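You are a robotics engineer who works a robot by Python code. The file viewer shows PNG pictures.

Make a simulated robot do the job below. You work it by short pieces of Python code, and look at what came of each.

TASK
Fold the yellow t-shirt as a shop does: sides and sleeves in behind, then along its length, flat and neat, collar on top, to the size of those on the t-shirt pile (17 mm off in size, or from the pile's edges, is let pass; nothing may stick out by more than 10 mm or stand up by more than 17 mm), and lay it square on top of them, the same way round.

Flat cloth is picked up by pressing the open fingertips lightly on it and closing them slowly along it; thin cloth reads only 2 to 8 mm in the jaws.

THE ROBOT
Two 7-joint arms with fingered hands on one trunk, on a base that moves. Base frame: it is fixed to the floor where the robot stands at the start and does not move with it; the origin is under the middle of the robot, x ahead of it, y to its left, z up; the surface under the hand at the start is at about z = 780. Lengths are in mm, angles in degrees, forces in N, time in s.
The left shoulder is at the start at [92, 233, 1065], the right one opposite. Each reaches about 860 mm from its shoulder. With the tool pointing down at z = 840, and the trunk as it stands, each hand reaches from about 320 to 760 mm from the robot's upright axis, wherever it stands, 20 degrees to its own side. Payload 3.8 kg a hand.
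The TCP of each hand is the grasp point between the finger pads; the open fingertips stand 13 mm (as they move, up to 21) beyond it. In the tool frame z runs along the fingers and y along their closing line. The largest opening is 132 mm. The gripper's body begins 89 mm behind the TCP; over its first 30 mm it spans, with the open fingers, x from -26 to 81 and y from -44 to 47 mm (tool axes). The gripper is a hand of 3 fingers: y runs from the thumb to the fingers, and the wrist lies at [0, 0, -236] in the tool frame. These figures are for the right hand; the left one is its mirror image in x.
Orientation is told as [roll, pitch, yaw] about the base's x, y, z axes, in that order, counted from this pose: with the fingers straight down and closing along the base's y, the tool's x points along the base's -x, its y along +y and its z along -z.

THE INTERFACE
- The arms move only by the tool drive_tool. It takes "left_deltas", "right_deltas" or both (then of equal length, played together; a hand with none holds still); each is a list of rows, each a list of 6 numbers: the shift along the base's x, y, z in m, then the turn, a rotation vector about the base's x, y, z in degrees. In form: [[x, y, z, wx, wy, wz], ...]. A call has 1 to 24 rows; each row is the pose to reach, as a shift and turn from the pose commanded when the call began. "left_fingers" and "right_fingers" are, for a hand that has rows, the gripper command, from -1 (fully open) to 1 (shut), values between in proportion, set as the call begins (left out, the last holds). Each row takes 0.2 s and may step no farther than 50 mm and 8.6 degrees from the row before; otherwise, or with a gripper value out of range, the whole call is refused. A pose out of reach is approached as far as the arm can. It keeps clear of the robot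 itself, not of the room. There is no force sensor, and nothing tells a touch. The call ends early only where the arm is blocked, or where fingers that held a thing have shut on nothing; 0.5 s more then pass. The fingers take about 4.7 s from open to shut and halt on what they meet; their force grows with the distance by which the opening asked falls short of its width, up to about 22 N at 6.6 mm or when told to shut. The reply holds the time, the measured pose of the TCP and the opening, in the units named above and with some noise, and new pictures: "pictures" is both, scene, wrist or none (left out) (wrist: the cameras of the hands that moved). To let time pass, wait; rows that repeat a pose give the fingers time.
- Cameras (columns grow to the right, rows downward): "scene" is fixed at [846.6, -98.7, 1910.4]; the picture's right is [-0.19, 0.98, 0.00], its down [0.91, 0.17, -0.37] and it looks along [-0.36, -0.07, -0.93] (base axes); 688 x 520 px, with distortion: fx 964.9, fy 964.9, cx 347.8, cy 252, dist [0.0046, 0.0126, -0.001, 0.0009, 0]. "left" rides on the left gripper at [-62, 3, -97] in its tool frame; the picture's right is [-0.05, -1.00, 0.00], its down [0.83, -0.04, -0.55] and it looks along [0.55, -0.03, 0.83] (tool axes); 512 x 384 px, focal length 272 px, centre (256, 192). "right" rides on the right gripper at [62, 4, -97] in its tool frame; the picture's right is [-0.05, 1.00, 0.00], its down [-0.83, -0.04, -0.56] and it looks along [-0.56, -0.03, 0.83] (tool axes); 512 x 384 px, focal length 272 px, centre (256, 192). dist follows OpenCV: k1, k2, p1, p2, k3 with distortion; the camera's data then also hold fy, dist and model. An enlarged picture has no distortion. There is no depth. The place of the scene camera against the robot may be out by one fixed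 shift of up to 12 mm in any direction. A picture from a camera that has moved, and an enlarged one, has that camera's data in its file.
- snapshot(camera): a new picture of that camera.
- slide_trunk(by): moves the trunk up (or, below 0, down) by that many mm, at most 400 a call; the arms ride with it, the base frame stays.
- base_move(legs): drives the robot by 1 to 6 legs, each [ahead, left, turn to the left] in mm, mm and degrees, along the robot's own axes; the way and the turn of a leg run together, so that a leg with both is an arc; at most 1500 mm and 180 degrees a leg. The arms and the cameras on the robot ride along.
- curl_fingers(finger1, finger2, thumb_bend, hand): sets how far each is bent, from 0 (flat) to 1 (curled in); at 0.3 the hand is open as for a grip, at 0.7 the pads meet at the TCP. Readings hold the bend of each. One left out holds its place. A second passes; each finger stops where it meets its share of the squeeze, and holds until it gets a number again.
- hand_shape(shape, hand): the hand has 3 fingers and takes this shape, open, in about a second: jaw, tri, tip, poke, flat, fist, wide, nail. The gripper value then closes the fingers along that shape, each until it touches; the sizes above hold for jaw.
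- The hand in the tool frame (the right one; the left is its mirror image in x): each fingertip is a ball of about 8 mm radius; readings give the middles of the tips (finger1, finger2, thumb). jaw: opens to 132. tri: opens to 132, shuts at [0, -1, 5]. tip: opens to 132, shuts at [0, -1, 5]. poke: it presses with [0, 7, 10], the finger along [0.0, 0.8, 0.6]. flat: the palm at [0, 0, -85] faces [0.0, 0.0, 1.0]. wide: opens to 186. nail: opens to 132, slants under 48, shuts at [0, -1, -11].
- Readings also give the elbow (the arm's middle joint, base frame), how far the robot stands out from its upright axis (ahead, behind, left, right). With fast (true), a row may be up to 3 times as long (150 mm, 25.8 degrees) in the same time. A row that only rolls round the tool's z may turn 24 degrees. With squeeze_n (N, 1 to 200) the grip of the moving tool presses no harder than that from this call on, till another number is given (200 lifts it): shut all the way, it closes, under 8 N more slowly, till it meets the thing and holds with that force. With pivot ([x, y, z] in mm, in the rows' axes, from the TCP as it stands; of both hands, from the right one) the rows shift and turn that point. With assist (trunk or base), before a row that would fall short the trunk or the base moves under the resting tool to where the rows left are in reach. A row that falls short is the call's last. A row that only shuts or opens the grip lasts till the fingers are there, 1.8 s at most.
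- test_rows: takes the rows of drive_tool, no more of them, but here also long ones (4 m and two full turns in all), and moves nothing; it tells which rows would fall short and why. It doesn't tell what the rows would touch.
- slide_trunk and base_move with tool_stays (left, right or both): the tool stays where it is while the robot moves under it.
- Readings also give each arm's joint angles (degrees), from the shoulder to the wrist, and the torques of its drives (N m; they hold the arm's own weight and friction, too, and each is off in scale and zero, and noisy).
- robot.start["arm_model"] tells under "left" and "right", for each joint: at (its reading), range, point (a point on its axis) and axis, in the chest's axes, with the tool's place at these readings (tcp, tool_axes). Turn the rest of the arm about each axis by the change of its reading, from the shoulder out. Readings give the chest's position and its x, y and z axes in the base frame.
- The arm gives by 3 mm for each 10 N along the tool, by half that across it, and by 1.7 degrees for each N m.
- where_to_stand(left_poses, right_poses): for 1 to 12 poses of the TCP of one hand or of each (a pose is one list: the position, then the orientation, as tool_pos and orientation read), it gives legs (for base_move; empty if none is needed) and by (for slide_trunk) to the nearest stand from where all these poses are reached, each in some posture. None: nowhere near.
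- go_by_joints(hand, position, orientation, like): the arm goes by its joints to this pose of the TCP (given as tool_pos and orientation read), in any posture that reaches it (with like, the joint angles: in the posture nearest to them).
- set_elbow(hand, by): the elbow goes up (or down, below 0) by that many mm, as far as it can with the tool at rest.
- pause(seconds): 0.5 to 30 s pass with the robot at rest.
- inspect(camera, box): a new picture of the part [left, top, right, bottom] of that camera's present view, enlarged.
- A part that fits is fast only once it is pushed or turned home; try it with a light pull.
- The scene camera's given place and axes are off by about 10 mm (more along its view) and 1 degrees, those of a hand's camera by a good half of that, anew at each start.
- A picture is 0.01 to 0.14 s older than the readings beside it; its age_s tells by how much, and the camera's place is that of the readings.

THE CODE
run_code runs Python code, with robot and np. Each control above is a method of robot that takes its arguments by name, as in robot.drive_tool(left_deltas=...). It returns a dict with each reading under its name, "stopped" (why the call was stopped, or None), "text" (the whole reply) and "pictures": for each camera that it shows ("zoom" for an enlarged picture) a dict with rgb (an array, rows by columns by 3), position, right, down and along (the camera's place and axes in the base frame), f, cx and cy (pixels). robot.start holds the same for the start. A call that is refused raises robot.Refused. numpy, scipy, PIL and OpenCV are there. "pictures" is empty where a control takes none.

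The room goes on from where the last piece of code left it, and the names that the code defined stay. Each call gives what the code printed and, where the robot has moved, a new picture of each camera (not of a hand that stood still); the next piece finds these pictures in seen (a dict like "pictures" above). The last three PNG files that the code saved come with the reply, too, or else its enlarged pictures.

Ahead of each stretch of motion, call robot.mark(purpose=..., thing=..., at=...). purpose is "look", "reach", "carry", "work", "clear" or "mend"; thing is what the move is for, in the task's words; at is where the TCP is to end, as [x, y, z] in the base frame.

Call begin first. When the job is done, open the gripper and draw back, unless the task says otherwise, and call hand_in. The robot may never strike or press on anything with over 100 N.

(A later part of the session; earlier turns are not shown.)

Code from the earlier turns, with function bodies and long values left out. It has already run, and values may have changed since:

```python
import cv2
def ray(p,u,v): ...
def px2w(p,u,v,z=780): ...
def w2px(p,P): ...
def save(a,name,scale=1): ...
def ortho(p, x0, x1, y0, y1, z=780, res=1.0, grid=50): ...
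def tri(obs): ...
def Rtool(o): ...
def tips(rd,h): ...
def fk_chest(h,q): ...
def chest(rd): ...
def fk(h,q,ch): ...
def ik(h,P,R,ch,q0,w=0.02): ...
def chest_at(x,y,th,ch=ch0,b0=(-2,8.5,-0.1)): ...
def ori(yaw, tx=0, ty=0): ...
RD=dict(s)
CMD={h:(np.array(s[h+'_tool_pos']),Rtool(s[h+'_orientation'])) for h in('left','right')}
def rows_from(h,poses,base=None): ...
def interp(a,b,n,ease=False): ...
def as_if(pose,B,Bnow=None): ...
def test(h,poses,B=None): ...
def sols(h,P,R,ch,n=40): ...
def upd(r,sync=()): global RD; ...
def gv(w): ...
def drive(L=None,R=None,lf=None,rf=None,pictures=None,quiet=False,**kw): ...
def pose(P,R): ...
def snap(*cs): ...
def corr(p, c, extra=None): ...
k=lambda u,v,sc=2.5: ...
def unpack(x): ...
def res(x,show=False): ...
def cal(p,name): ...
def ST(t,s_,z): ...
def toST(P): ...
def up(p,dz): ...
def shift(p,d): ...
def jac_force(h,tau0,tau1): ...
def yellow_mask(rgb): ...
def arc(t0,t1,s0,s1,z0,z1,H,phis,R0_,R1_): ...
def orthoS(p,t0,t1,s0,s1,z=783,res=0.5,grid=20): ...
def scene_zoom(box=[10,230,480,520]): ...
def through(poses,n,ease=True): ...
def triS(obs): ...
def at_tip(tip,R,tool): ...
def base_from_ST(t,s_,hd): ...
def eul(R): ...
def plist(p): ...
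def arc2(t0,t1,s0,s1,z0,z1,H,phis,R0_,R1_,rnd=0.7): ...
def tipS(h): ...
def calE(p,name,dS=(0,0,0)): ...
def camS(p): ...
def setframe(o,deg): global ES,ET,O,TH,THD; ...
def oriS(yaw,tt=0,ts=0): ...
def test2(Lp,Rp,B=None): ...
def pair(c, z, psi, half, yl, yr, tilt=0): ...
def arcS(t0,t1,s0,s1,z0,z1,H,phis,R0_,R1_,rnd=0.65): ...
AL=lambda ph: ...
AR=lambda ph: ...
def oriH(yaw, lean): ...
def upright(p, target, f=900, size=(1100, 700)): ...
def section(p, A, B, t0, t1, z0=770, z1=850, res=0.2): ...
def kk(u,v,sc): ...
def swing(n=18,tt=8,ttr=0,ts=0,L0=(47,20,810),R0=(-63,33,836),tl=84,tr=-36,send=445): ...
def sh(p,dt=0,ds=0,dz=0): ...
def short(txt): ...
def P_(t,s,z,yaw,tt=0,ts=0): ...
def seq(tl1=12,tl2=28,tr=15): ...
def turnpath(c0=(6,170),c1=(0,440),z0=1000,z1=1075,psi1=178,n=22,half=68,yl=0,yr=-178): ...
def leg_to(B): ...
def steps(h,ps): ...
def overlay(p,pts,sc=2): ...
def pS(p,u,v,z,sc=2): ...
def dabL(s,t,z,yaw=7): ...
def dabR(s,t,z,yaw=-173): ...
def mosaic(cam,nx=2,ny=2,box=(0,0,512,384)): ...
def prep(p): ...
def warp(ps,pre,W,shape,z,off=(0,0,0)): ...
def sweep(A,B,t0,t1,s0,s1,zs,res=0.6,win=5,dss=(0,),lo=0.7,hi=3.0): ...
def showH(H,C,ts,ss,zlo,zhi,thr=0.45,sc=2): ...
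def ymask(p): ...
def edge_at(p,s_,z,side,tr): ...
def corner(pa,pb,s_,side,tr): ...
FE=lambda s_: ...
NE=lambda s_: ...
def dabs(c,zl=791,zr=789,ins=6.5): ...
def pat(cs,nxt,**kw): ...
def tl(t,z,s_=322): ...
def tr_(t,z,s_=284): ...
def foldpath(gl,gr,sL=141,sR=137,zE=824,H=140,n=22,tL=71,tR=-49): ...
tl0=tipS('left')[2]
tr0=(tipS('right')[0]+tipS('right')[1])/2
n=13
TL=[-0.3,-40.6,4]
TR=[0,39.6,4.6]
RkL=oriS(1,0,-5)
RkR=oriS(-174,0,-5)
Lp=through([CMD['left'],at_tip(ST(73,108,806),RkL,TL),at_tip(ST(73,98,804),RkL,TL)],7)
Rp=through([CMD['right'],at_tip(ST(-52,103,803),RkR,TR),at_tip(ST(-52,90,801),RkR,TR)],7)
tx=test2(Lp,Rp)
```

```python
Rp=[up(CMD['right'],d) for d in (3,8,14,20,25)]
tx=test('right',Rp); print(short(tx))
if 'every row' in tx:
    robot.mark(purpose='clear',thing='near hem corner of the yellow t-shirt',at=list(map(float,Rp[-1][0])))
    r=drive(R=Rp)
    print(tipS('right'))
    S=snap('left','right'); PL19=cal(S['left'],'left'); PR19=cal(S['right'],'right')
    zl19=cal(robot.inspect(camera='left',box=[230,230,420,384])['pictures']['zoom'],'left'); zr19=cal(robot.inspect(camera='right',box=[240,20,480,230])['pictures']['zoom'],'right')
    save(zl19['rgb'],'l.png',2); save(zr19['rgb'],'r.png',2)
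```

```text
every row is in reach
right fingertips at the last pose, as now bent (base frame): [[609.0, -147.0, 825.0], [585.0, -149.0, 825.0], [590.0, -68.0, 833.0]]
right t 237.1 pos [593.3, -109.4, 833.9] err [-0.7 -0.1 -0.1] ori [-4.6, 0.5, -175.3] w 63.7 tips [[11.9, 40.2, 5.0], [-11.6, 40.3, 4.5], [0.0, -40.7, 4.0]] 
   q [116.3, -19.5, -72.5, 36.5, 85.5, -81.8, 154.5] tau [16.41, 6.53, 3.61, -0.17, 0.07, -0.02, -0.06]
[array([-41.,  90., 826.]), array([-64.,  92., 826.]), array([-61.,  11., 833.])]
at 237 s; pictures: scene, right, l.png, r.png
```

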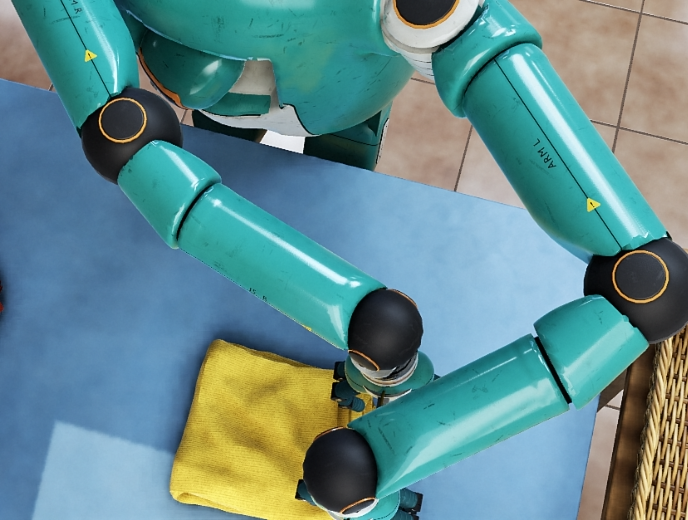

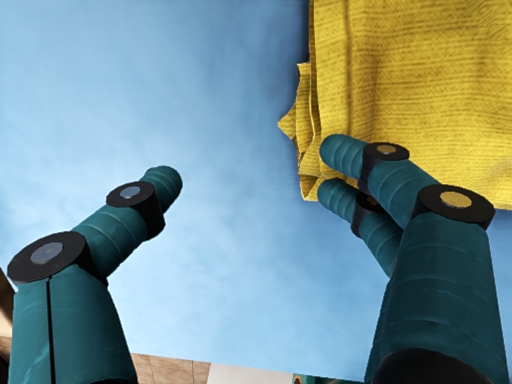

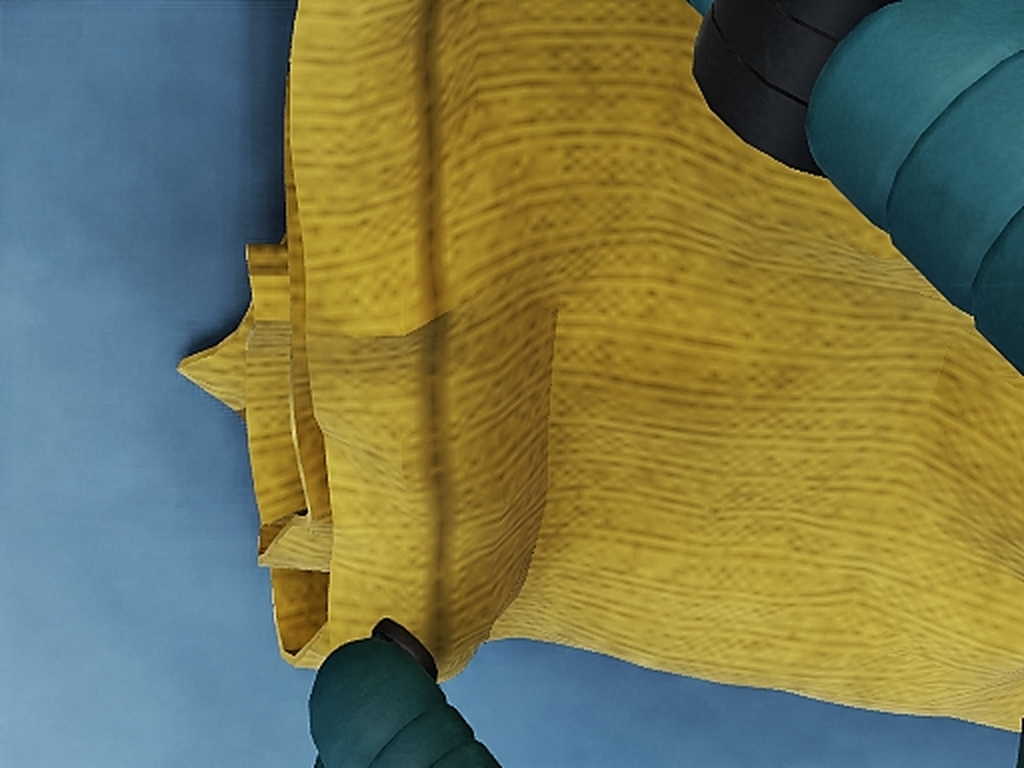

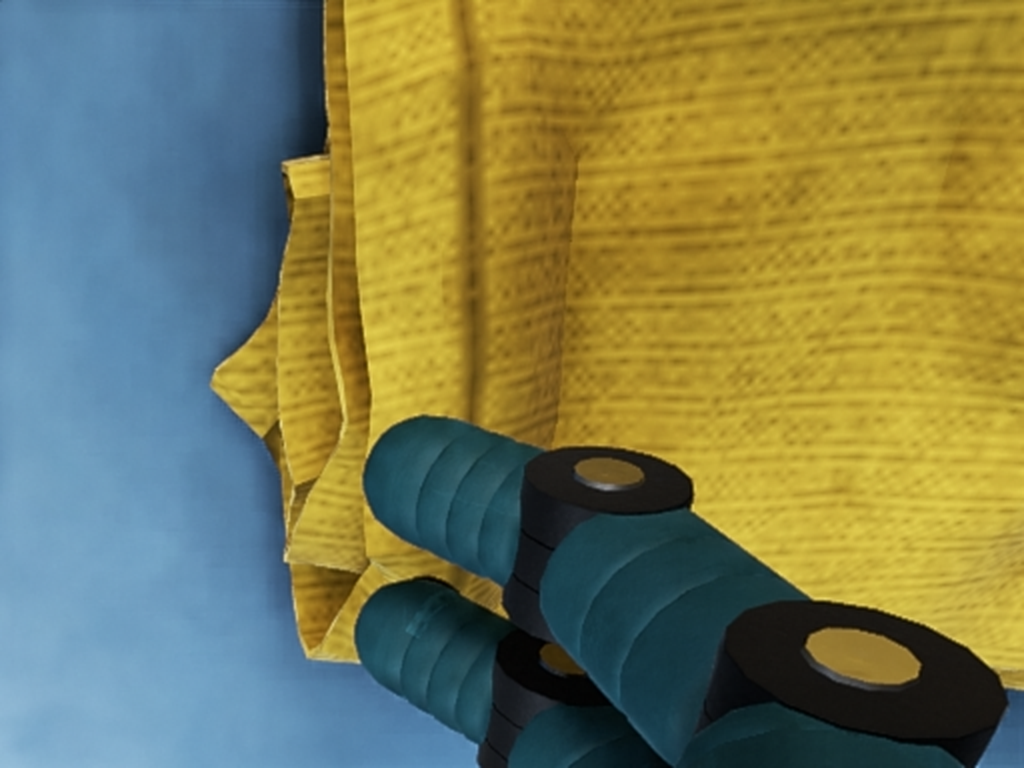

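```python
for nm,a,b in [('near collar tip',(178,369),(212,380)),('flap inner corner',(247,245),(283,161)),('near hem corner',(290,665),(308,657)),('kink',(260,566),(285,560)),('top hem',(328,571),(372,563)),('crease',(557,310),(578,155))]:
    print(nm,triS([(zl19,*kk(*a,2)),(zr19,*kk(*b,2))]))
save(orthoS(PL19,-110,130,30,230,z=805,res=0.3),'a.png')
PS19=scene_zoom([100,280,440,520]); save(orthoS(PS19,-130,140,20,340,z=795,res=0.33),'b.png',1.0)
print(tipS('left'))
```

```text
near collar tip (array([-44.5,  61.1, 782.7]), [[2.3, 0.4], [-2.2, -0.2]])
flap inner corner (array([-11.5,  68. , 785.7]), [[1.7, 0.3], [-1.7, -0.1]])
near hem corner (array([-82.1,  81.5, 804.2]), [[-1.0, -0.3], [1.0, 0.1]])
kink (array([-68.2,  75.7, 797.6]), [[0.5, 0.1], [-0.4, -0.1]])
top hem (array([-66.9,  87.5, 798.1]), [[6.6, 2.3], [-6.3, -1.1]])
crease (array([ -7.3, 106.2, 793.4]), [[-1.8, -0.6], [1.9, 0.0]])
[array([ 83.,  18., 810.]), array([ 58.,  19., 811.]), array([ 72.,  99., 805.])]
at 238 s; pictures: a.png, b.png
```

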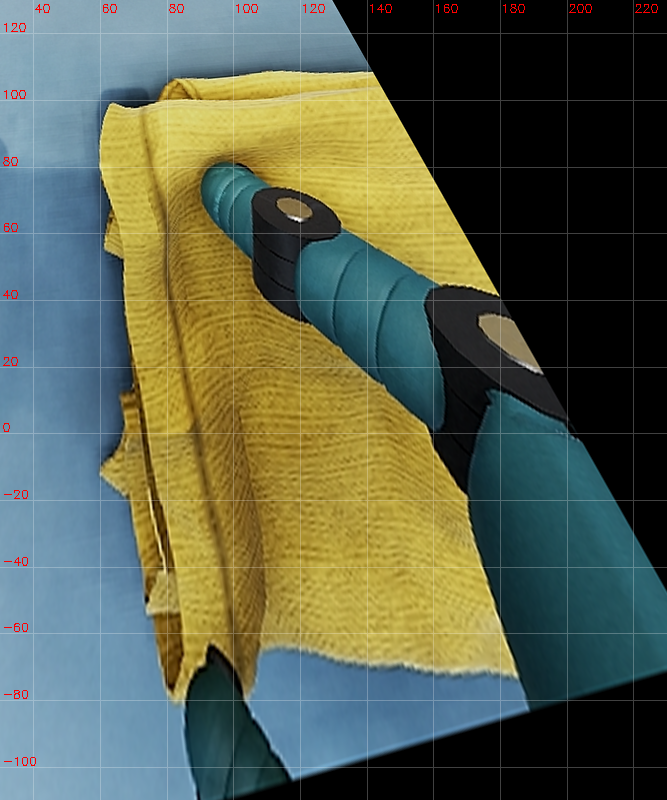

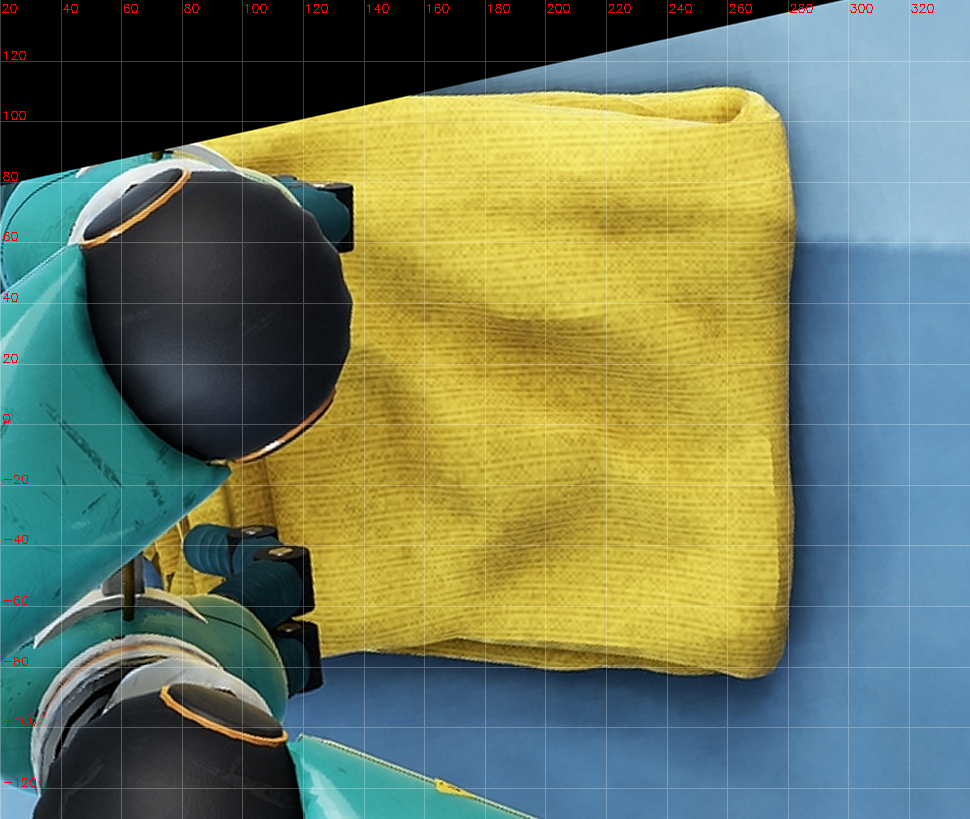

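```python
names=['PL2','PL5','PL6','PR1','PR6','PR14']
ims=[orthoS(globals()[n],-140,110,520,800,z=837,res=0.55) for n in names]
for im,n in zip(ims,names): cv2.putText(im,n,(200,40),0,0.8,(0,255,255),2)
save(np.vstack([np.hstack(ims[:3]),np.hstack(ims[3:])]),'a.png')
def asdict(v): return v if 'rgb' in v else None
for n in ['ZP','ZP2','ZP3','PA','PB','PC','PD','PE','PF','PG','PH','PI','PJ','PK','PK2','PL']:
    v=globals()[n]
    for kx,p in ([('',v)] if 'rgb' in v else v.items()):
        if isinstance(p,dict) and 'rgb' in p:
            uv,d=w2px(p,np.array([ST(-110,765,830),ST(65,768,830)]))
            H_,W_=p['rgb'].shape[:2]
            if (d>0).all() and (uv>0).all() and (uv[:,0]<W_).all() and (uv[:,1]<H_).all(): print(n,kx,toST(p['position']).round(),round(p['position'][2]),round(p['f']),uv.round())
```

```text
ZP  [-369.  586.] 1076 774 [[ 21. 143.]
 [117. 347.]]
PA right [-369.  586.] 1076 272 [[142. 265.]
 [176. 337.]]
PB right [-369.  586.] 1076 272 [[143. 265.]
 [176. 337.]]
PC right [-158.  331.] 1042 272 [[318. 349.]
 [437. 343.]]
at 238 s; pictures: a.png
```

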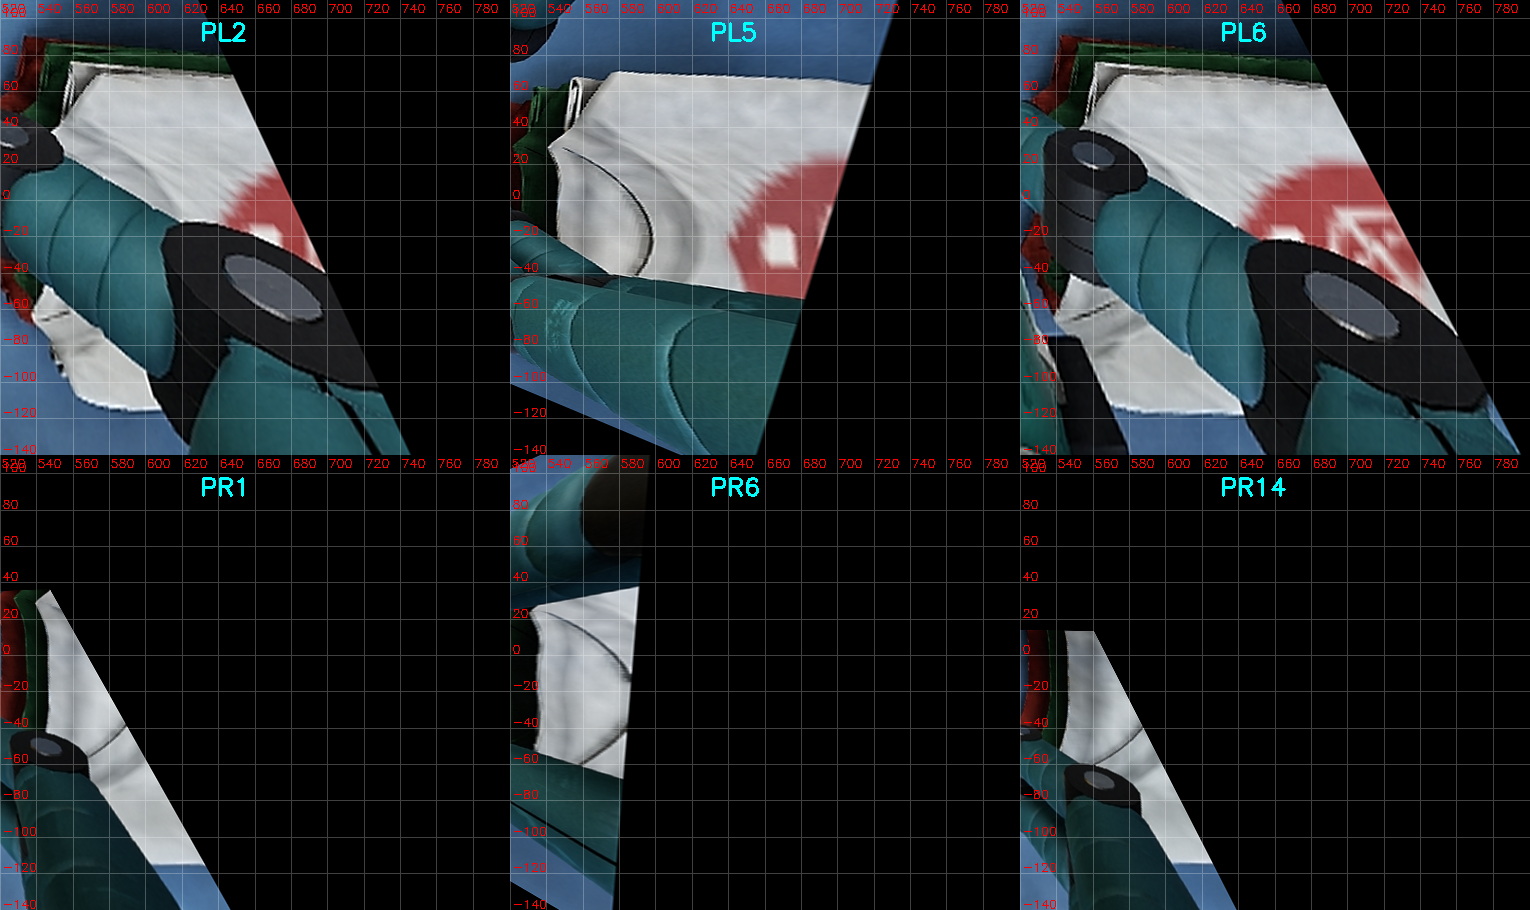

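```python
PA_=-3.0
def onpile(u,z,ts=0,half=68,dt=0,dpsi=0):
    # u: distance along the pile from its collar tips; pair turned by 180 deg
    t=-20.5+np.tan(np.radians(PA_))*u+dt
    return pair((t,544+u),z,180+PA_+dpsi,half,0,-176,tilt=ts)
a,b=onpile(56,872,30); print(eul(a[1]),eul(b[1]),toST(a[0]),toST(b[0]),'finger dir',toST(a[0]+100*a[1][:,2])-toST(a[0]))
def laypath(tsE=32,u0=206,uE=58,z0=1030,zE=870,n=14):
    Lp=[];Rp=[]
    for i in range(1,n+1):
        v=i/n; ph=v*np.pi/2
        fu=0.45*v+0.55*np.sin(ph); fz=0.45*v+0.55*(1-np.cos(ph))
        a,b=onpile(u0+(uE-u0)*fu,z0+(zE-z0)*fz,tsE*v); Lp.append(a);Rp.append(b)
    return Lp,Rp
gl2=P_(80,113,799,0,0,8); gr2=P_(-56,110,797,-176,0,8)
cl2=P_(80,137,800,0,0,8); cr2=P_(-56,134,798,-176,0,8)
print('pinch',short(test2([gl2,cl2],[gr2,cr2])))
def liftpath(n=10):
    Lp=[];Rp=[]
    for i in range(1,n+1):
        v=i/n; ph=v*np.pi/2
        fs=0.45*v+0.55*(1-np.cos(ph)); fz=0.45*v+0.55*np.sin(ph)
        Lp.append(P_(80,137+(265-137)*fs,800+(1010-800)*fz,0,0,8*(1-v))); Rp.append(P_(-56,134+(265-134)*fs,798+(1010-798)*fz,-176,0,8*(1-v)))
    return Lp,Rp
def turn2(c0=(12,265),c1=(0,480),z0=1010,z1=1065,psi1=177,n=23):
    Lp=[];Rp=[]
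    for i in range(1,n+1):
        u=i/n
        a,b=pair((c0[0]+(c1[0]-c0[0])*u,c0[1]+(c1[1]-c0[1])*u),z0+(z1-z0)*min(1,2*u),psi1*u,68,0,-176); Lp.append(a);Rp.append(b)
    return Lp,Rp
Ll,Rl_=liftpath(3); Lt,Rt=turn2(n=12)
print('lift+turn',short(test2([gl2]+Ll+Lt,[gr2]+Rl_+Rt)))
```

```text
[3.00000000e+01 1.27222187e-14 1.75900000e+02] [-29.93952777   1.99878116  -0.63449176] [-91.341644   596.44115498] [ 44.47197272 603.55884502] finger dir [-2.61679781 49.93147674]
pinch every row is in reach
lift+turn every row is in reach
at 238 s; pictures: scene
```

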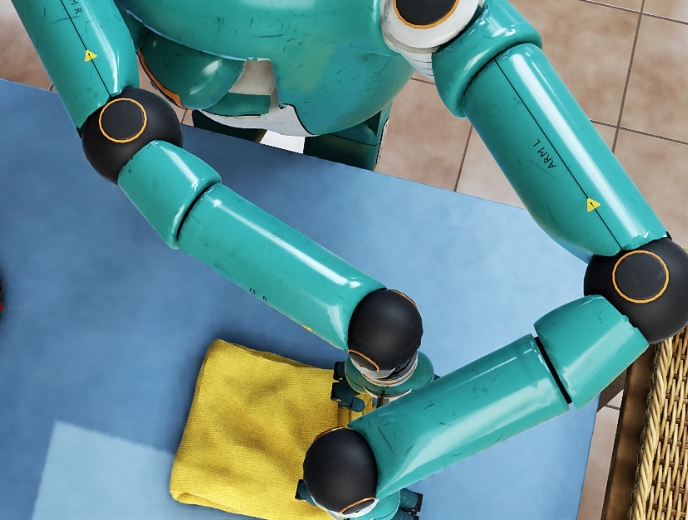

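```python
def fulltest(B,c1=(0,480),tsE=32):
    Ll,Rl_=liftpath(2); Lt,Rt=turn2(c1=c1,n=8)
    a,b=onpile(206,1065); La,Ra=laypath(tsE=tsE,n=5)
    La=[a]+La; Ra=[b]+Ra
    a,b=onpile(15,852,5); La.append(a); Ra.append(b)
    return short(test2([gl2]+Ll+Lt+[as_if(p,B) for p in La],[gr2]+Rl_+Rt+[as_if(p,B) for p in Ra]))
for t_,s_,hd in [(-485,530,-10),(-485,530,-20),(-500,530,-4),(-520,560,-10),(-485,480,-15)]:
    B=base_from_ST(t_,s_,hd); print((t_,s_,hd),np.round(B),fulltest(B))
print('no base move',fulltest(RD['robot x, y, heading']))
```

```text
(-485, 530, -10) [ 156. -580.  -10.] every row is in reach
(-485, 530, -20) [ 156. -580.  -20.] right hand would fall short: row 12, 13, 14, 15, 16, 17, 18 (row 12: the arm would meet the other arm; short by 19.0 mm and 123.0 degrees; another posture of the arm reaches the last pose; )
(-500, 530, -4) [ 141. -580.   -4.] every row is in reach
(-520, 560, -10) [ 120. -609.  -10.] every row is in reach
(-485, 480, -15) [ 157. -530.  -15.] left hand would fall short: row 12 (row 12: joint 7 at its end (1 is at the shoulder); short by 1.0 mm and 5.0 degrees; the last pose is in reach with the trunk moved by 50.0 mm; )
no base move left hand would fall short: row 12, 13, 14 (row 12: the arm is stretched; short by 133.0 mm and 0.0 degrees; another posture of the arm reaches the last pose; )
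at 238 s; pictures: scene
```

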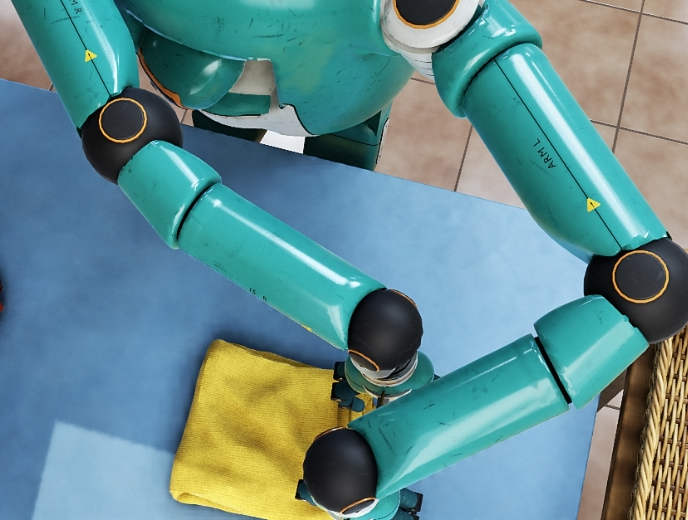

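```python
Rp=through([CMD['right'],at_tip(ST(-53,112,828),RkR,TR),at_tip(ST(-54,130,815),RkR,TR),at_tip(ST(-54,132,799.5),RkR,TR)],7)
Lp=[CMD['left']]*6+[at_tip(ST(73,98,802.5),RkL,TL)]
Rp+=interp(Rp[-1],at_tip(ST(-54,142,799.5),RkR,TR),6,True)
Lp+=interp(Lp[-1],at_tip(ST(73,126,802.5),RkL,TL),6,True)
tx=test2(Lp,Rp); print(short(tx))
if 'every row' in tx:
    robot.mark(purpose='work',thing='hem half of the yellow t-shirt, set it square',at=list(map(float,Lp[-1][0])))
    r=drive(L=Lp,R=Rp)
    print(tipS('left'),tipS('right'))
    S=snap('left','right'); PL20=cal(S['left'],'left'); PR20=cal(S['right'],'right'); save(S['left']['rgb'],'l.png',2); save(S['right']['rgb'],'r.png',2)
    PS20=scene_zoom([100,280,440,520]); save(orthoS(PS20,-130,140,20,340,z=795,res=0.33),'b.png',1.0)
```

```text
every row is in reach
left t 241.2 pos [721.4, -146.6, 810.0] err [-0.  -0.1 -0. ] ori [4.9, -0.2, -0.1] w 63.7 tips [[-11.9, 39.7, 5.3], [12.7, 39.9, 4.8], [-0.3, -40.6, 3.8]] 
   q [94.6, 73.6, -82.6, 101.2, -92.4, 77.3, -30.3] tau [8.63, 9.29, 5.61, 1.9, -0.11, -0.01, -0.06]
right t 241.2 pos [590.3, -161.0, 806.6] err [-0.7  0.2 -0.9] ori [-4.6, 0.7, -175.3] w 63.7 tips [[11.9, 40.2, 5.0], [-11.6, 40.3, 4.5], [0.0, -40.7, 4.0]] 
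   q [110.4, -6.6, -78.1, 58.7, 84.3, -79.4, 163.2] tau [18.05, 5.51, 4.99, -0.24, 0.11, -0.22, -0.06]
[array([ 83.,  46., 808.]), array([ 59.,  46., 809.]), array([ 73., 126., 803.])] [array([-43., 141., 799.]), array([-66., 144., 799.]), array([-63.,  62., 806.])]
at 241 s; pictures: scene, right, left, l.png, r.png, b.png
```

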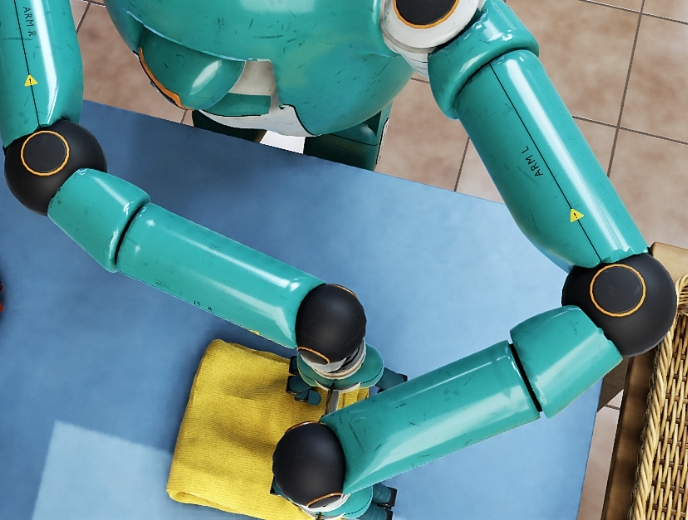

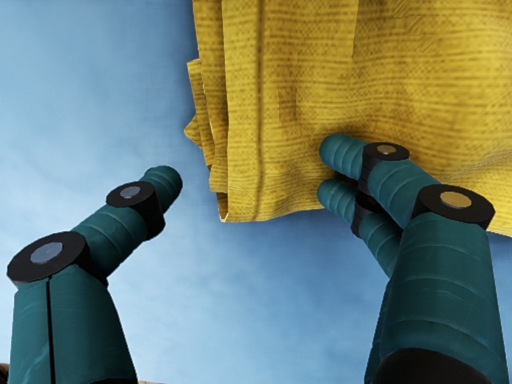

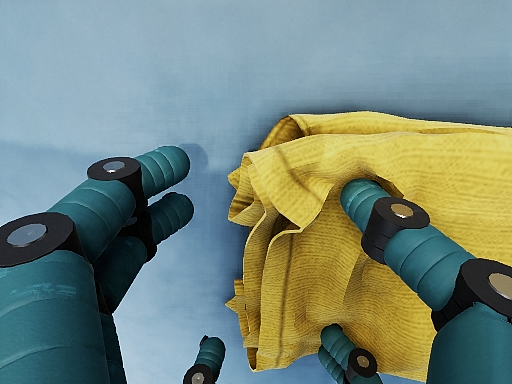

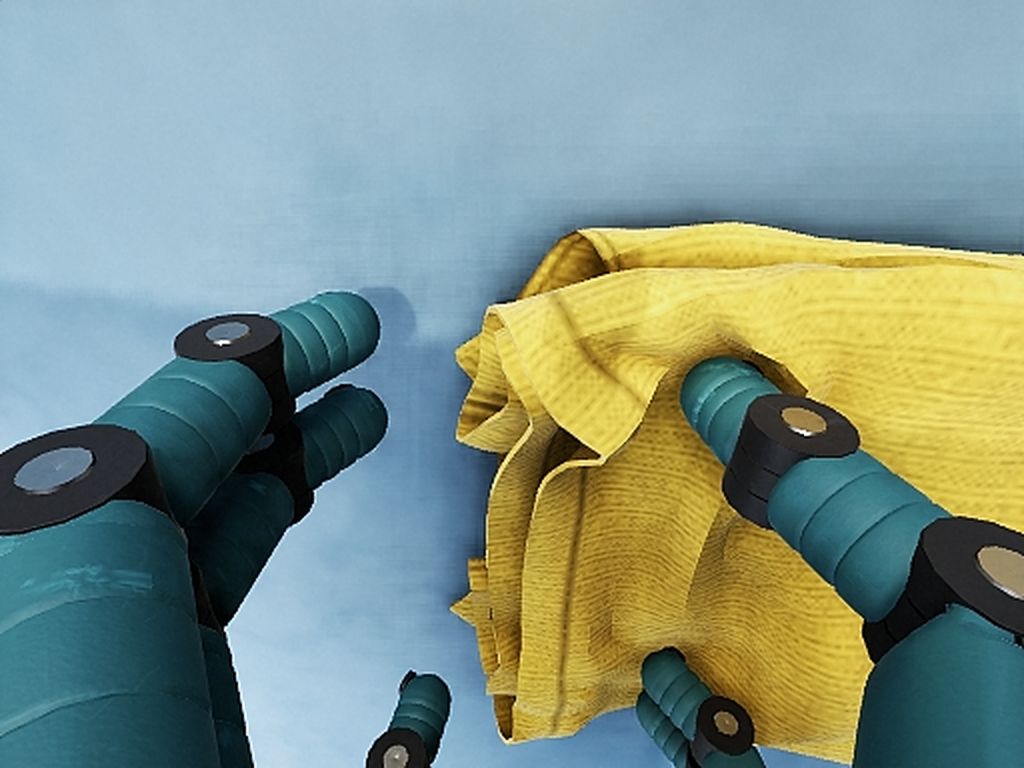

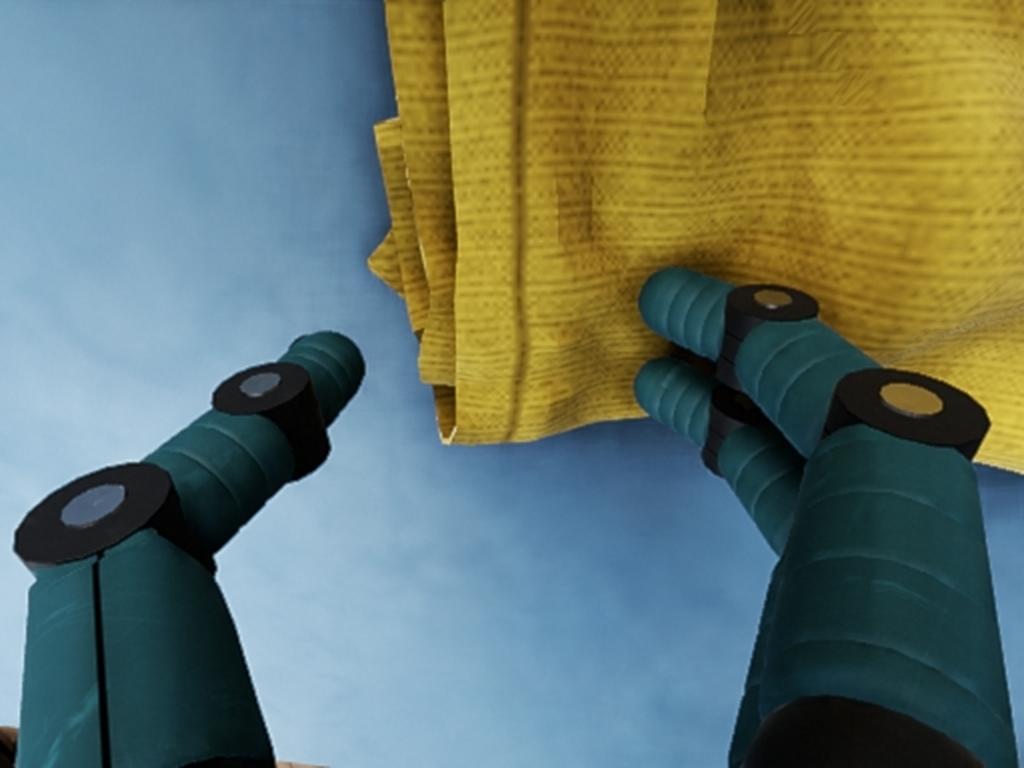

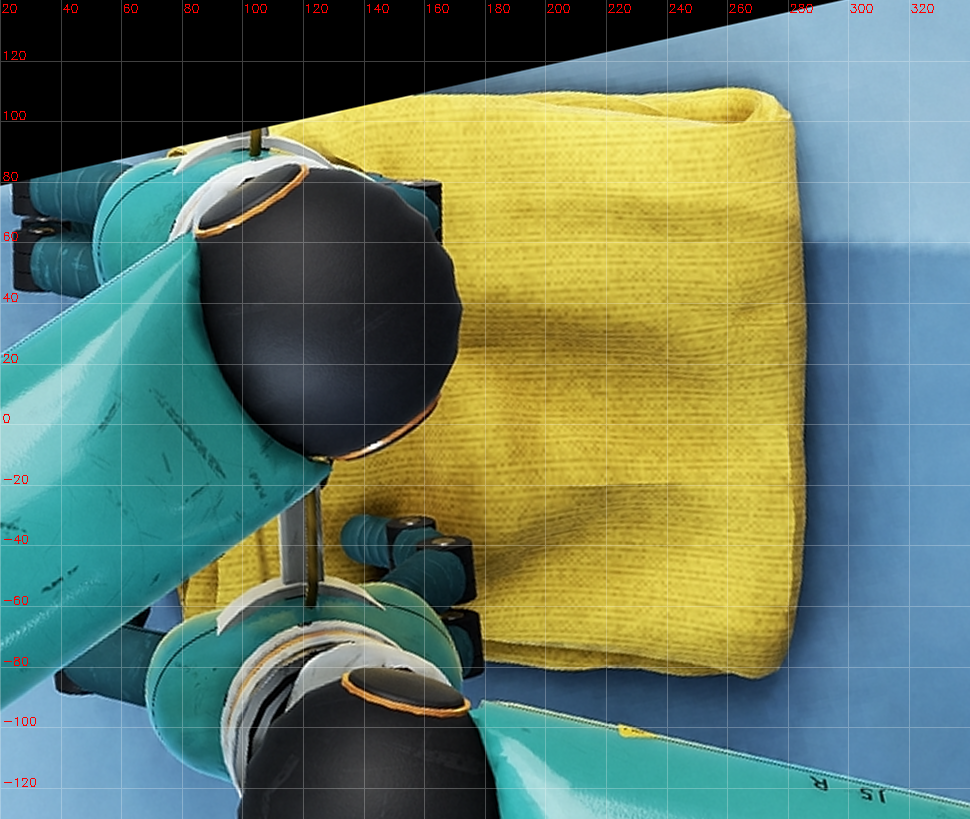

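```python
gA=P_(79,75,805,1,0,6)
Lp=interp(CMD['left'],gA,6,True)
Rp=[up(CMD['right'],d) for d in (2,7,13,18)]
tx=test2(Lp,Rp+[Rp[-1]]*2); print(short(tx))
if 'every row' in tx:
    robot.mark(purpose='mend',thing='far hem corner of the yellow t-shirt',at=list(map(float,gA[0])))
    r=drive(L=Lp,R=Rp,lf=gv(44))
    print(tipS('left'),tipS('right'))
    S=snap('left','right'); PL21=cal(S['left'],'left'); PR21=cal(S['right'],'right'); save(S['left']['rgb'],'l.png',2); save(S['right']['rgb'],'r.png',2)
    zl21=cal(robot.inspect(camera='left',box=[170,95,370,245])['pictures']['zoom'],'left'); save(zl21['rgb'],'a.png',2)
```

```text
every row is in reach
left t 242.8 pos [728.4, -135.8, 805.9] err [-0.2 -0.1  0.9] ori [-6.1, -0.2, -0.2] w 44.5 tips [[-11.7, 29.8, 5.3], [12.3, 30.0, 4.9], [-0.3, -31.0, 4.0]] 
   q [90.4, 79.4, -80.9, 99.3, -84.7, 67.0, -40.9] tau [7.28, 9.52, 5.51, 1.56, -0.04, -0.03, 0.03]
right t 242.8 pos [590.2, -161.6, 825.4] err [-0.8 -0.4 -0.1] ori [-4.6, 0.7, -175.4] w 63.7 tips [[11.9, 40.2, 5.0], [-11.6, 40.3, 4.5], [0.0, -40.7, 4.0]] 
   q [111.8, -5.7, -76.6, 60.1, 85.0, -81.0, 163.9] tau [17.7, 4.63, 5.35, -0.41, 0.04, 0.01, -0.02]
[array([ 90.,  46., 798.]), array([ 66.,  46., 798.]), array([ 80., 106., 805.])] [array([-43., 142., 817.]), array([-66., 144., 818.]), array([-63.,  63., 825.])]
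at 243 s; pictures: scene, right, left, l.png, r.png, a.png
```

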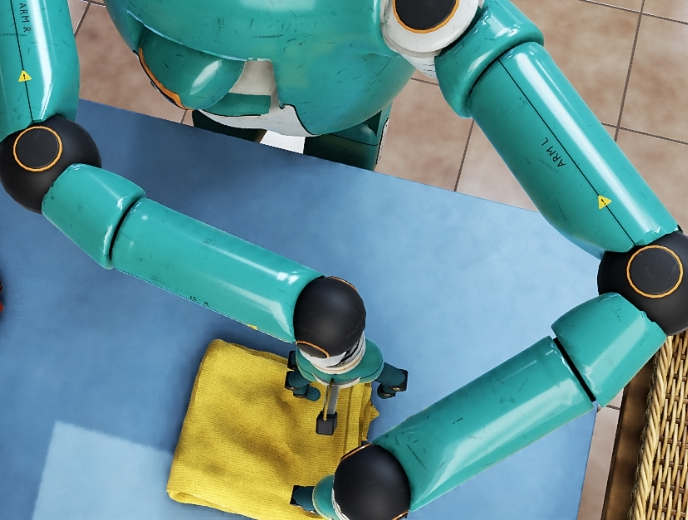

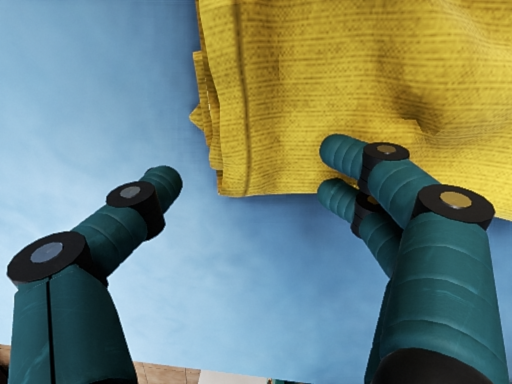

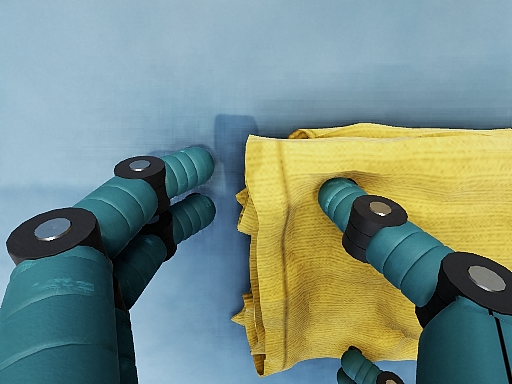

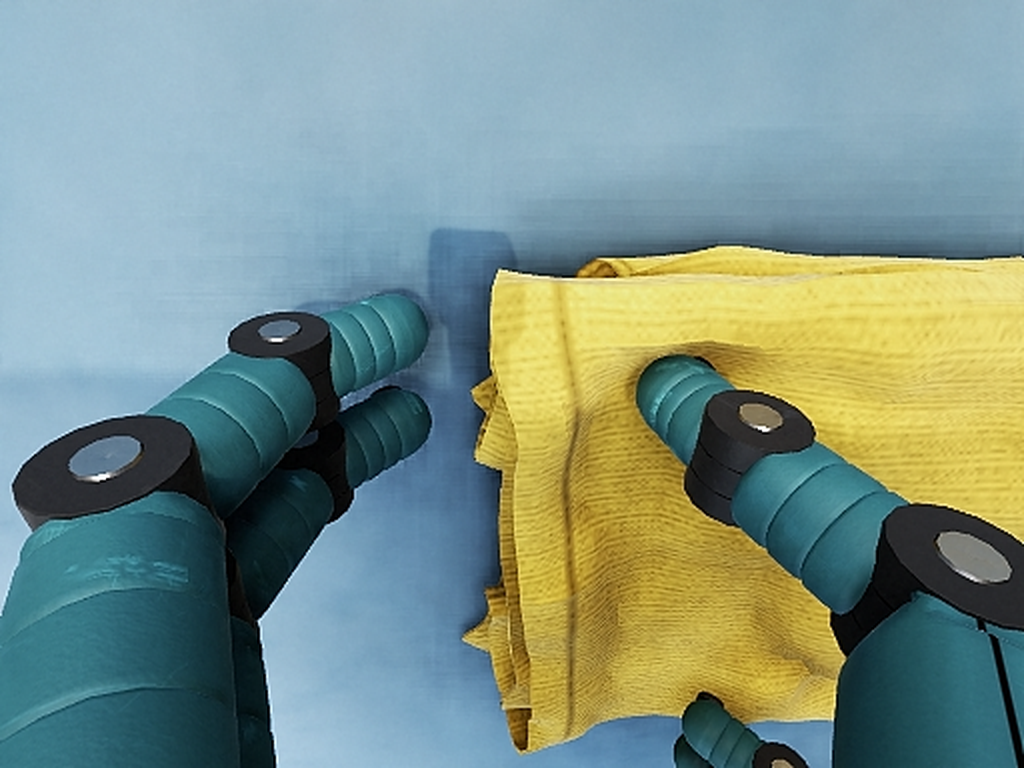

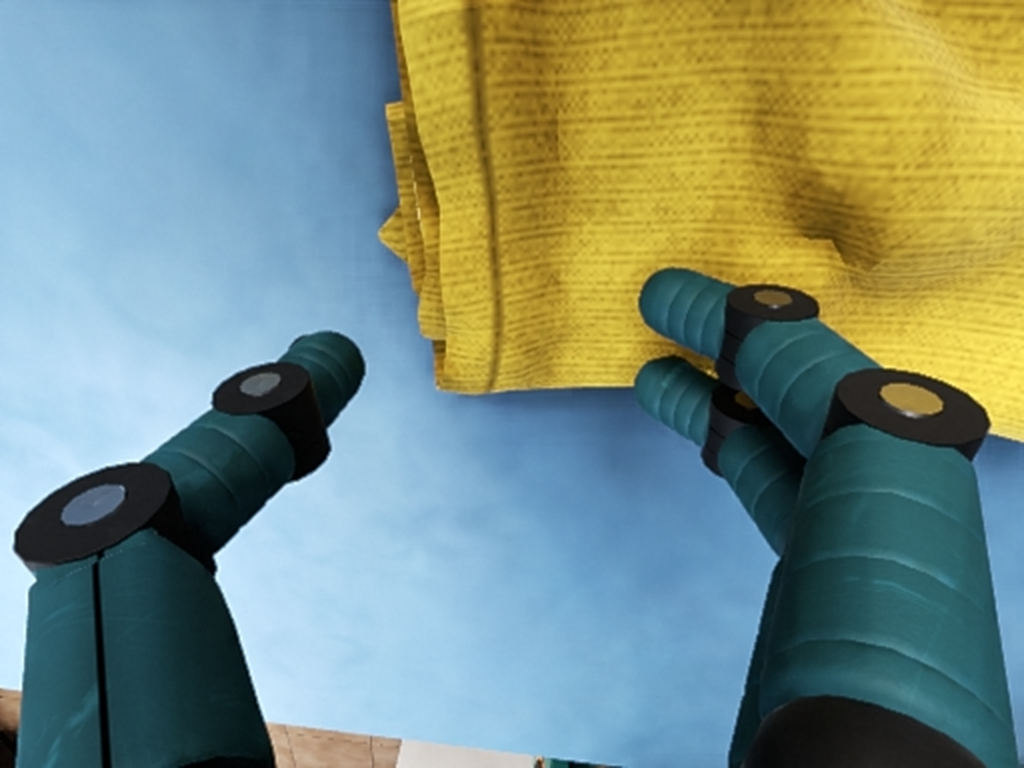

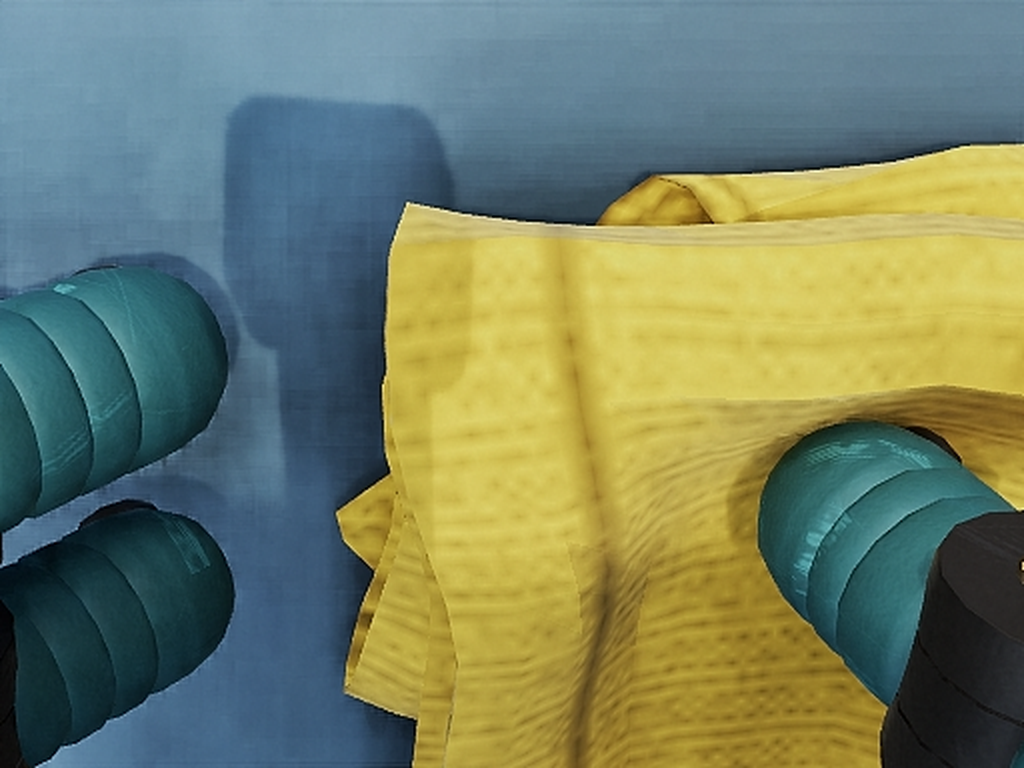

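```python
gB=P_(80,83,805.5,1,0,8)
Lp=interp(CMD['left'],gB,5)+[gB]*5
r=drive(L=Lp,lf=1,squeeze_n=8)
print(tipS('left'))
zl=robot.inspect(camera='left',box=[170,95,370,245])['pictures']['zoom']; save(zl['rgb'],'a.png',2)
gC=P_(82,92,838,1,0,10)
r=drive(L=through([gB,P_(81,85,822,1,0,9),gC],4))
S=snap('left','right'); save(S['left']['rgb'],'l.png',2); save(S['right']['rgb'],'r.png',2)
```

```text
left t 245.3 pos [729.3, -143.9, 805.5] err [-0.2 -0.2  0. ] ori [-7.8, 0.3, -0.3] w 0.0 tips [[-12.0, 6.2, 5.9], [11.8, 5.0, 5.9], [0.1, -7.8, 5.1]] 
   q [90.0, 78.8, -80.2, 98.5, -83.1, 66.4, -41.9] tau [7.3, 10.08, 5.62, 2.01, 0.06, 0.08, -0.01]
[array([ 92.,  78., 799.]), array([ 68.,  79., 799.]), array([ 80.,  92., 802.])]
left t 247.0 pos [731.1, -152.6, 838.0] err [-0.2  0.2  0. ] ori [-10.0, 0.3, -0.2] w 0.0 tips [[-12.0, 6.2, 5.9], [11.8, 5.0, 5.9], [0.1, -7.8, 5.1]] 
   q [91.8, 80.4, -77.8, 99.3, -79.8, 68.6, -42.4] tau [7.88, 8.93, 5.58, 1.5, 0.1, -0.03, -0.01]
at 247 s; pictures: scene, left, a.png, l.png, r.png
```

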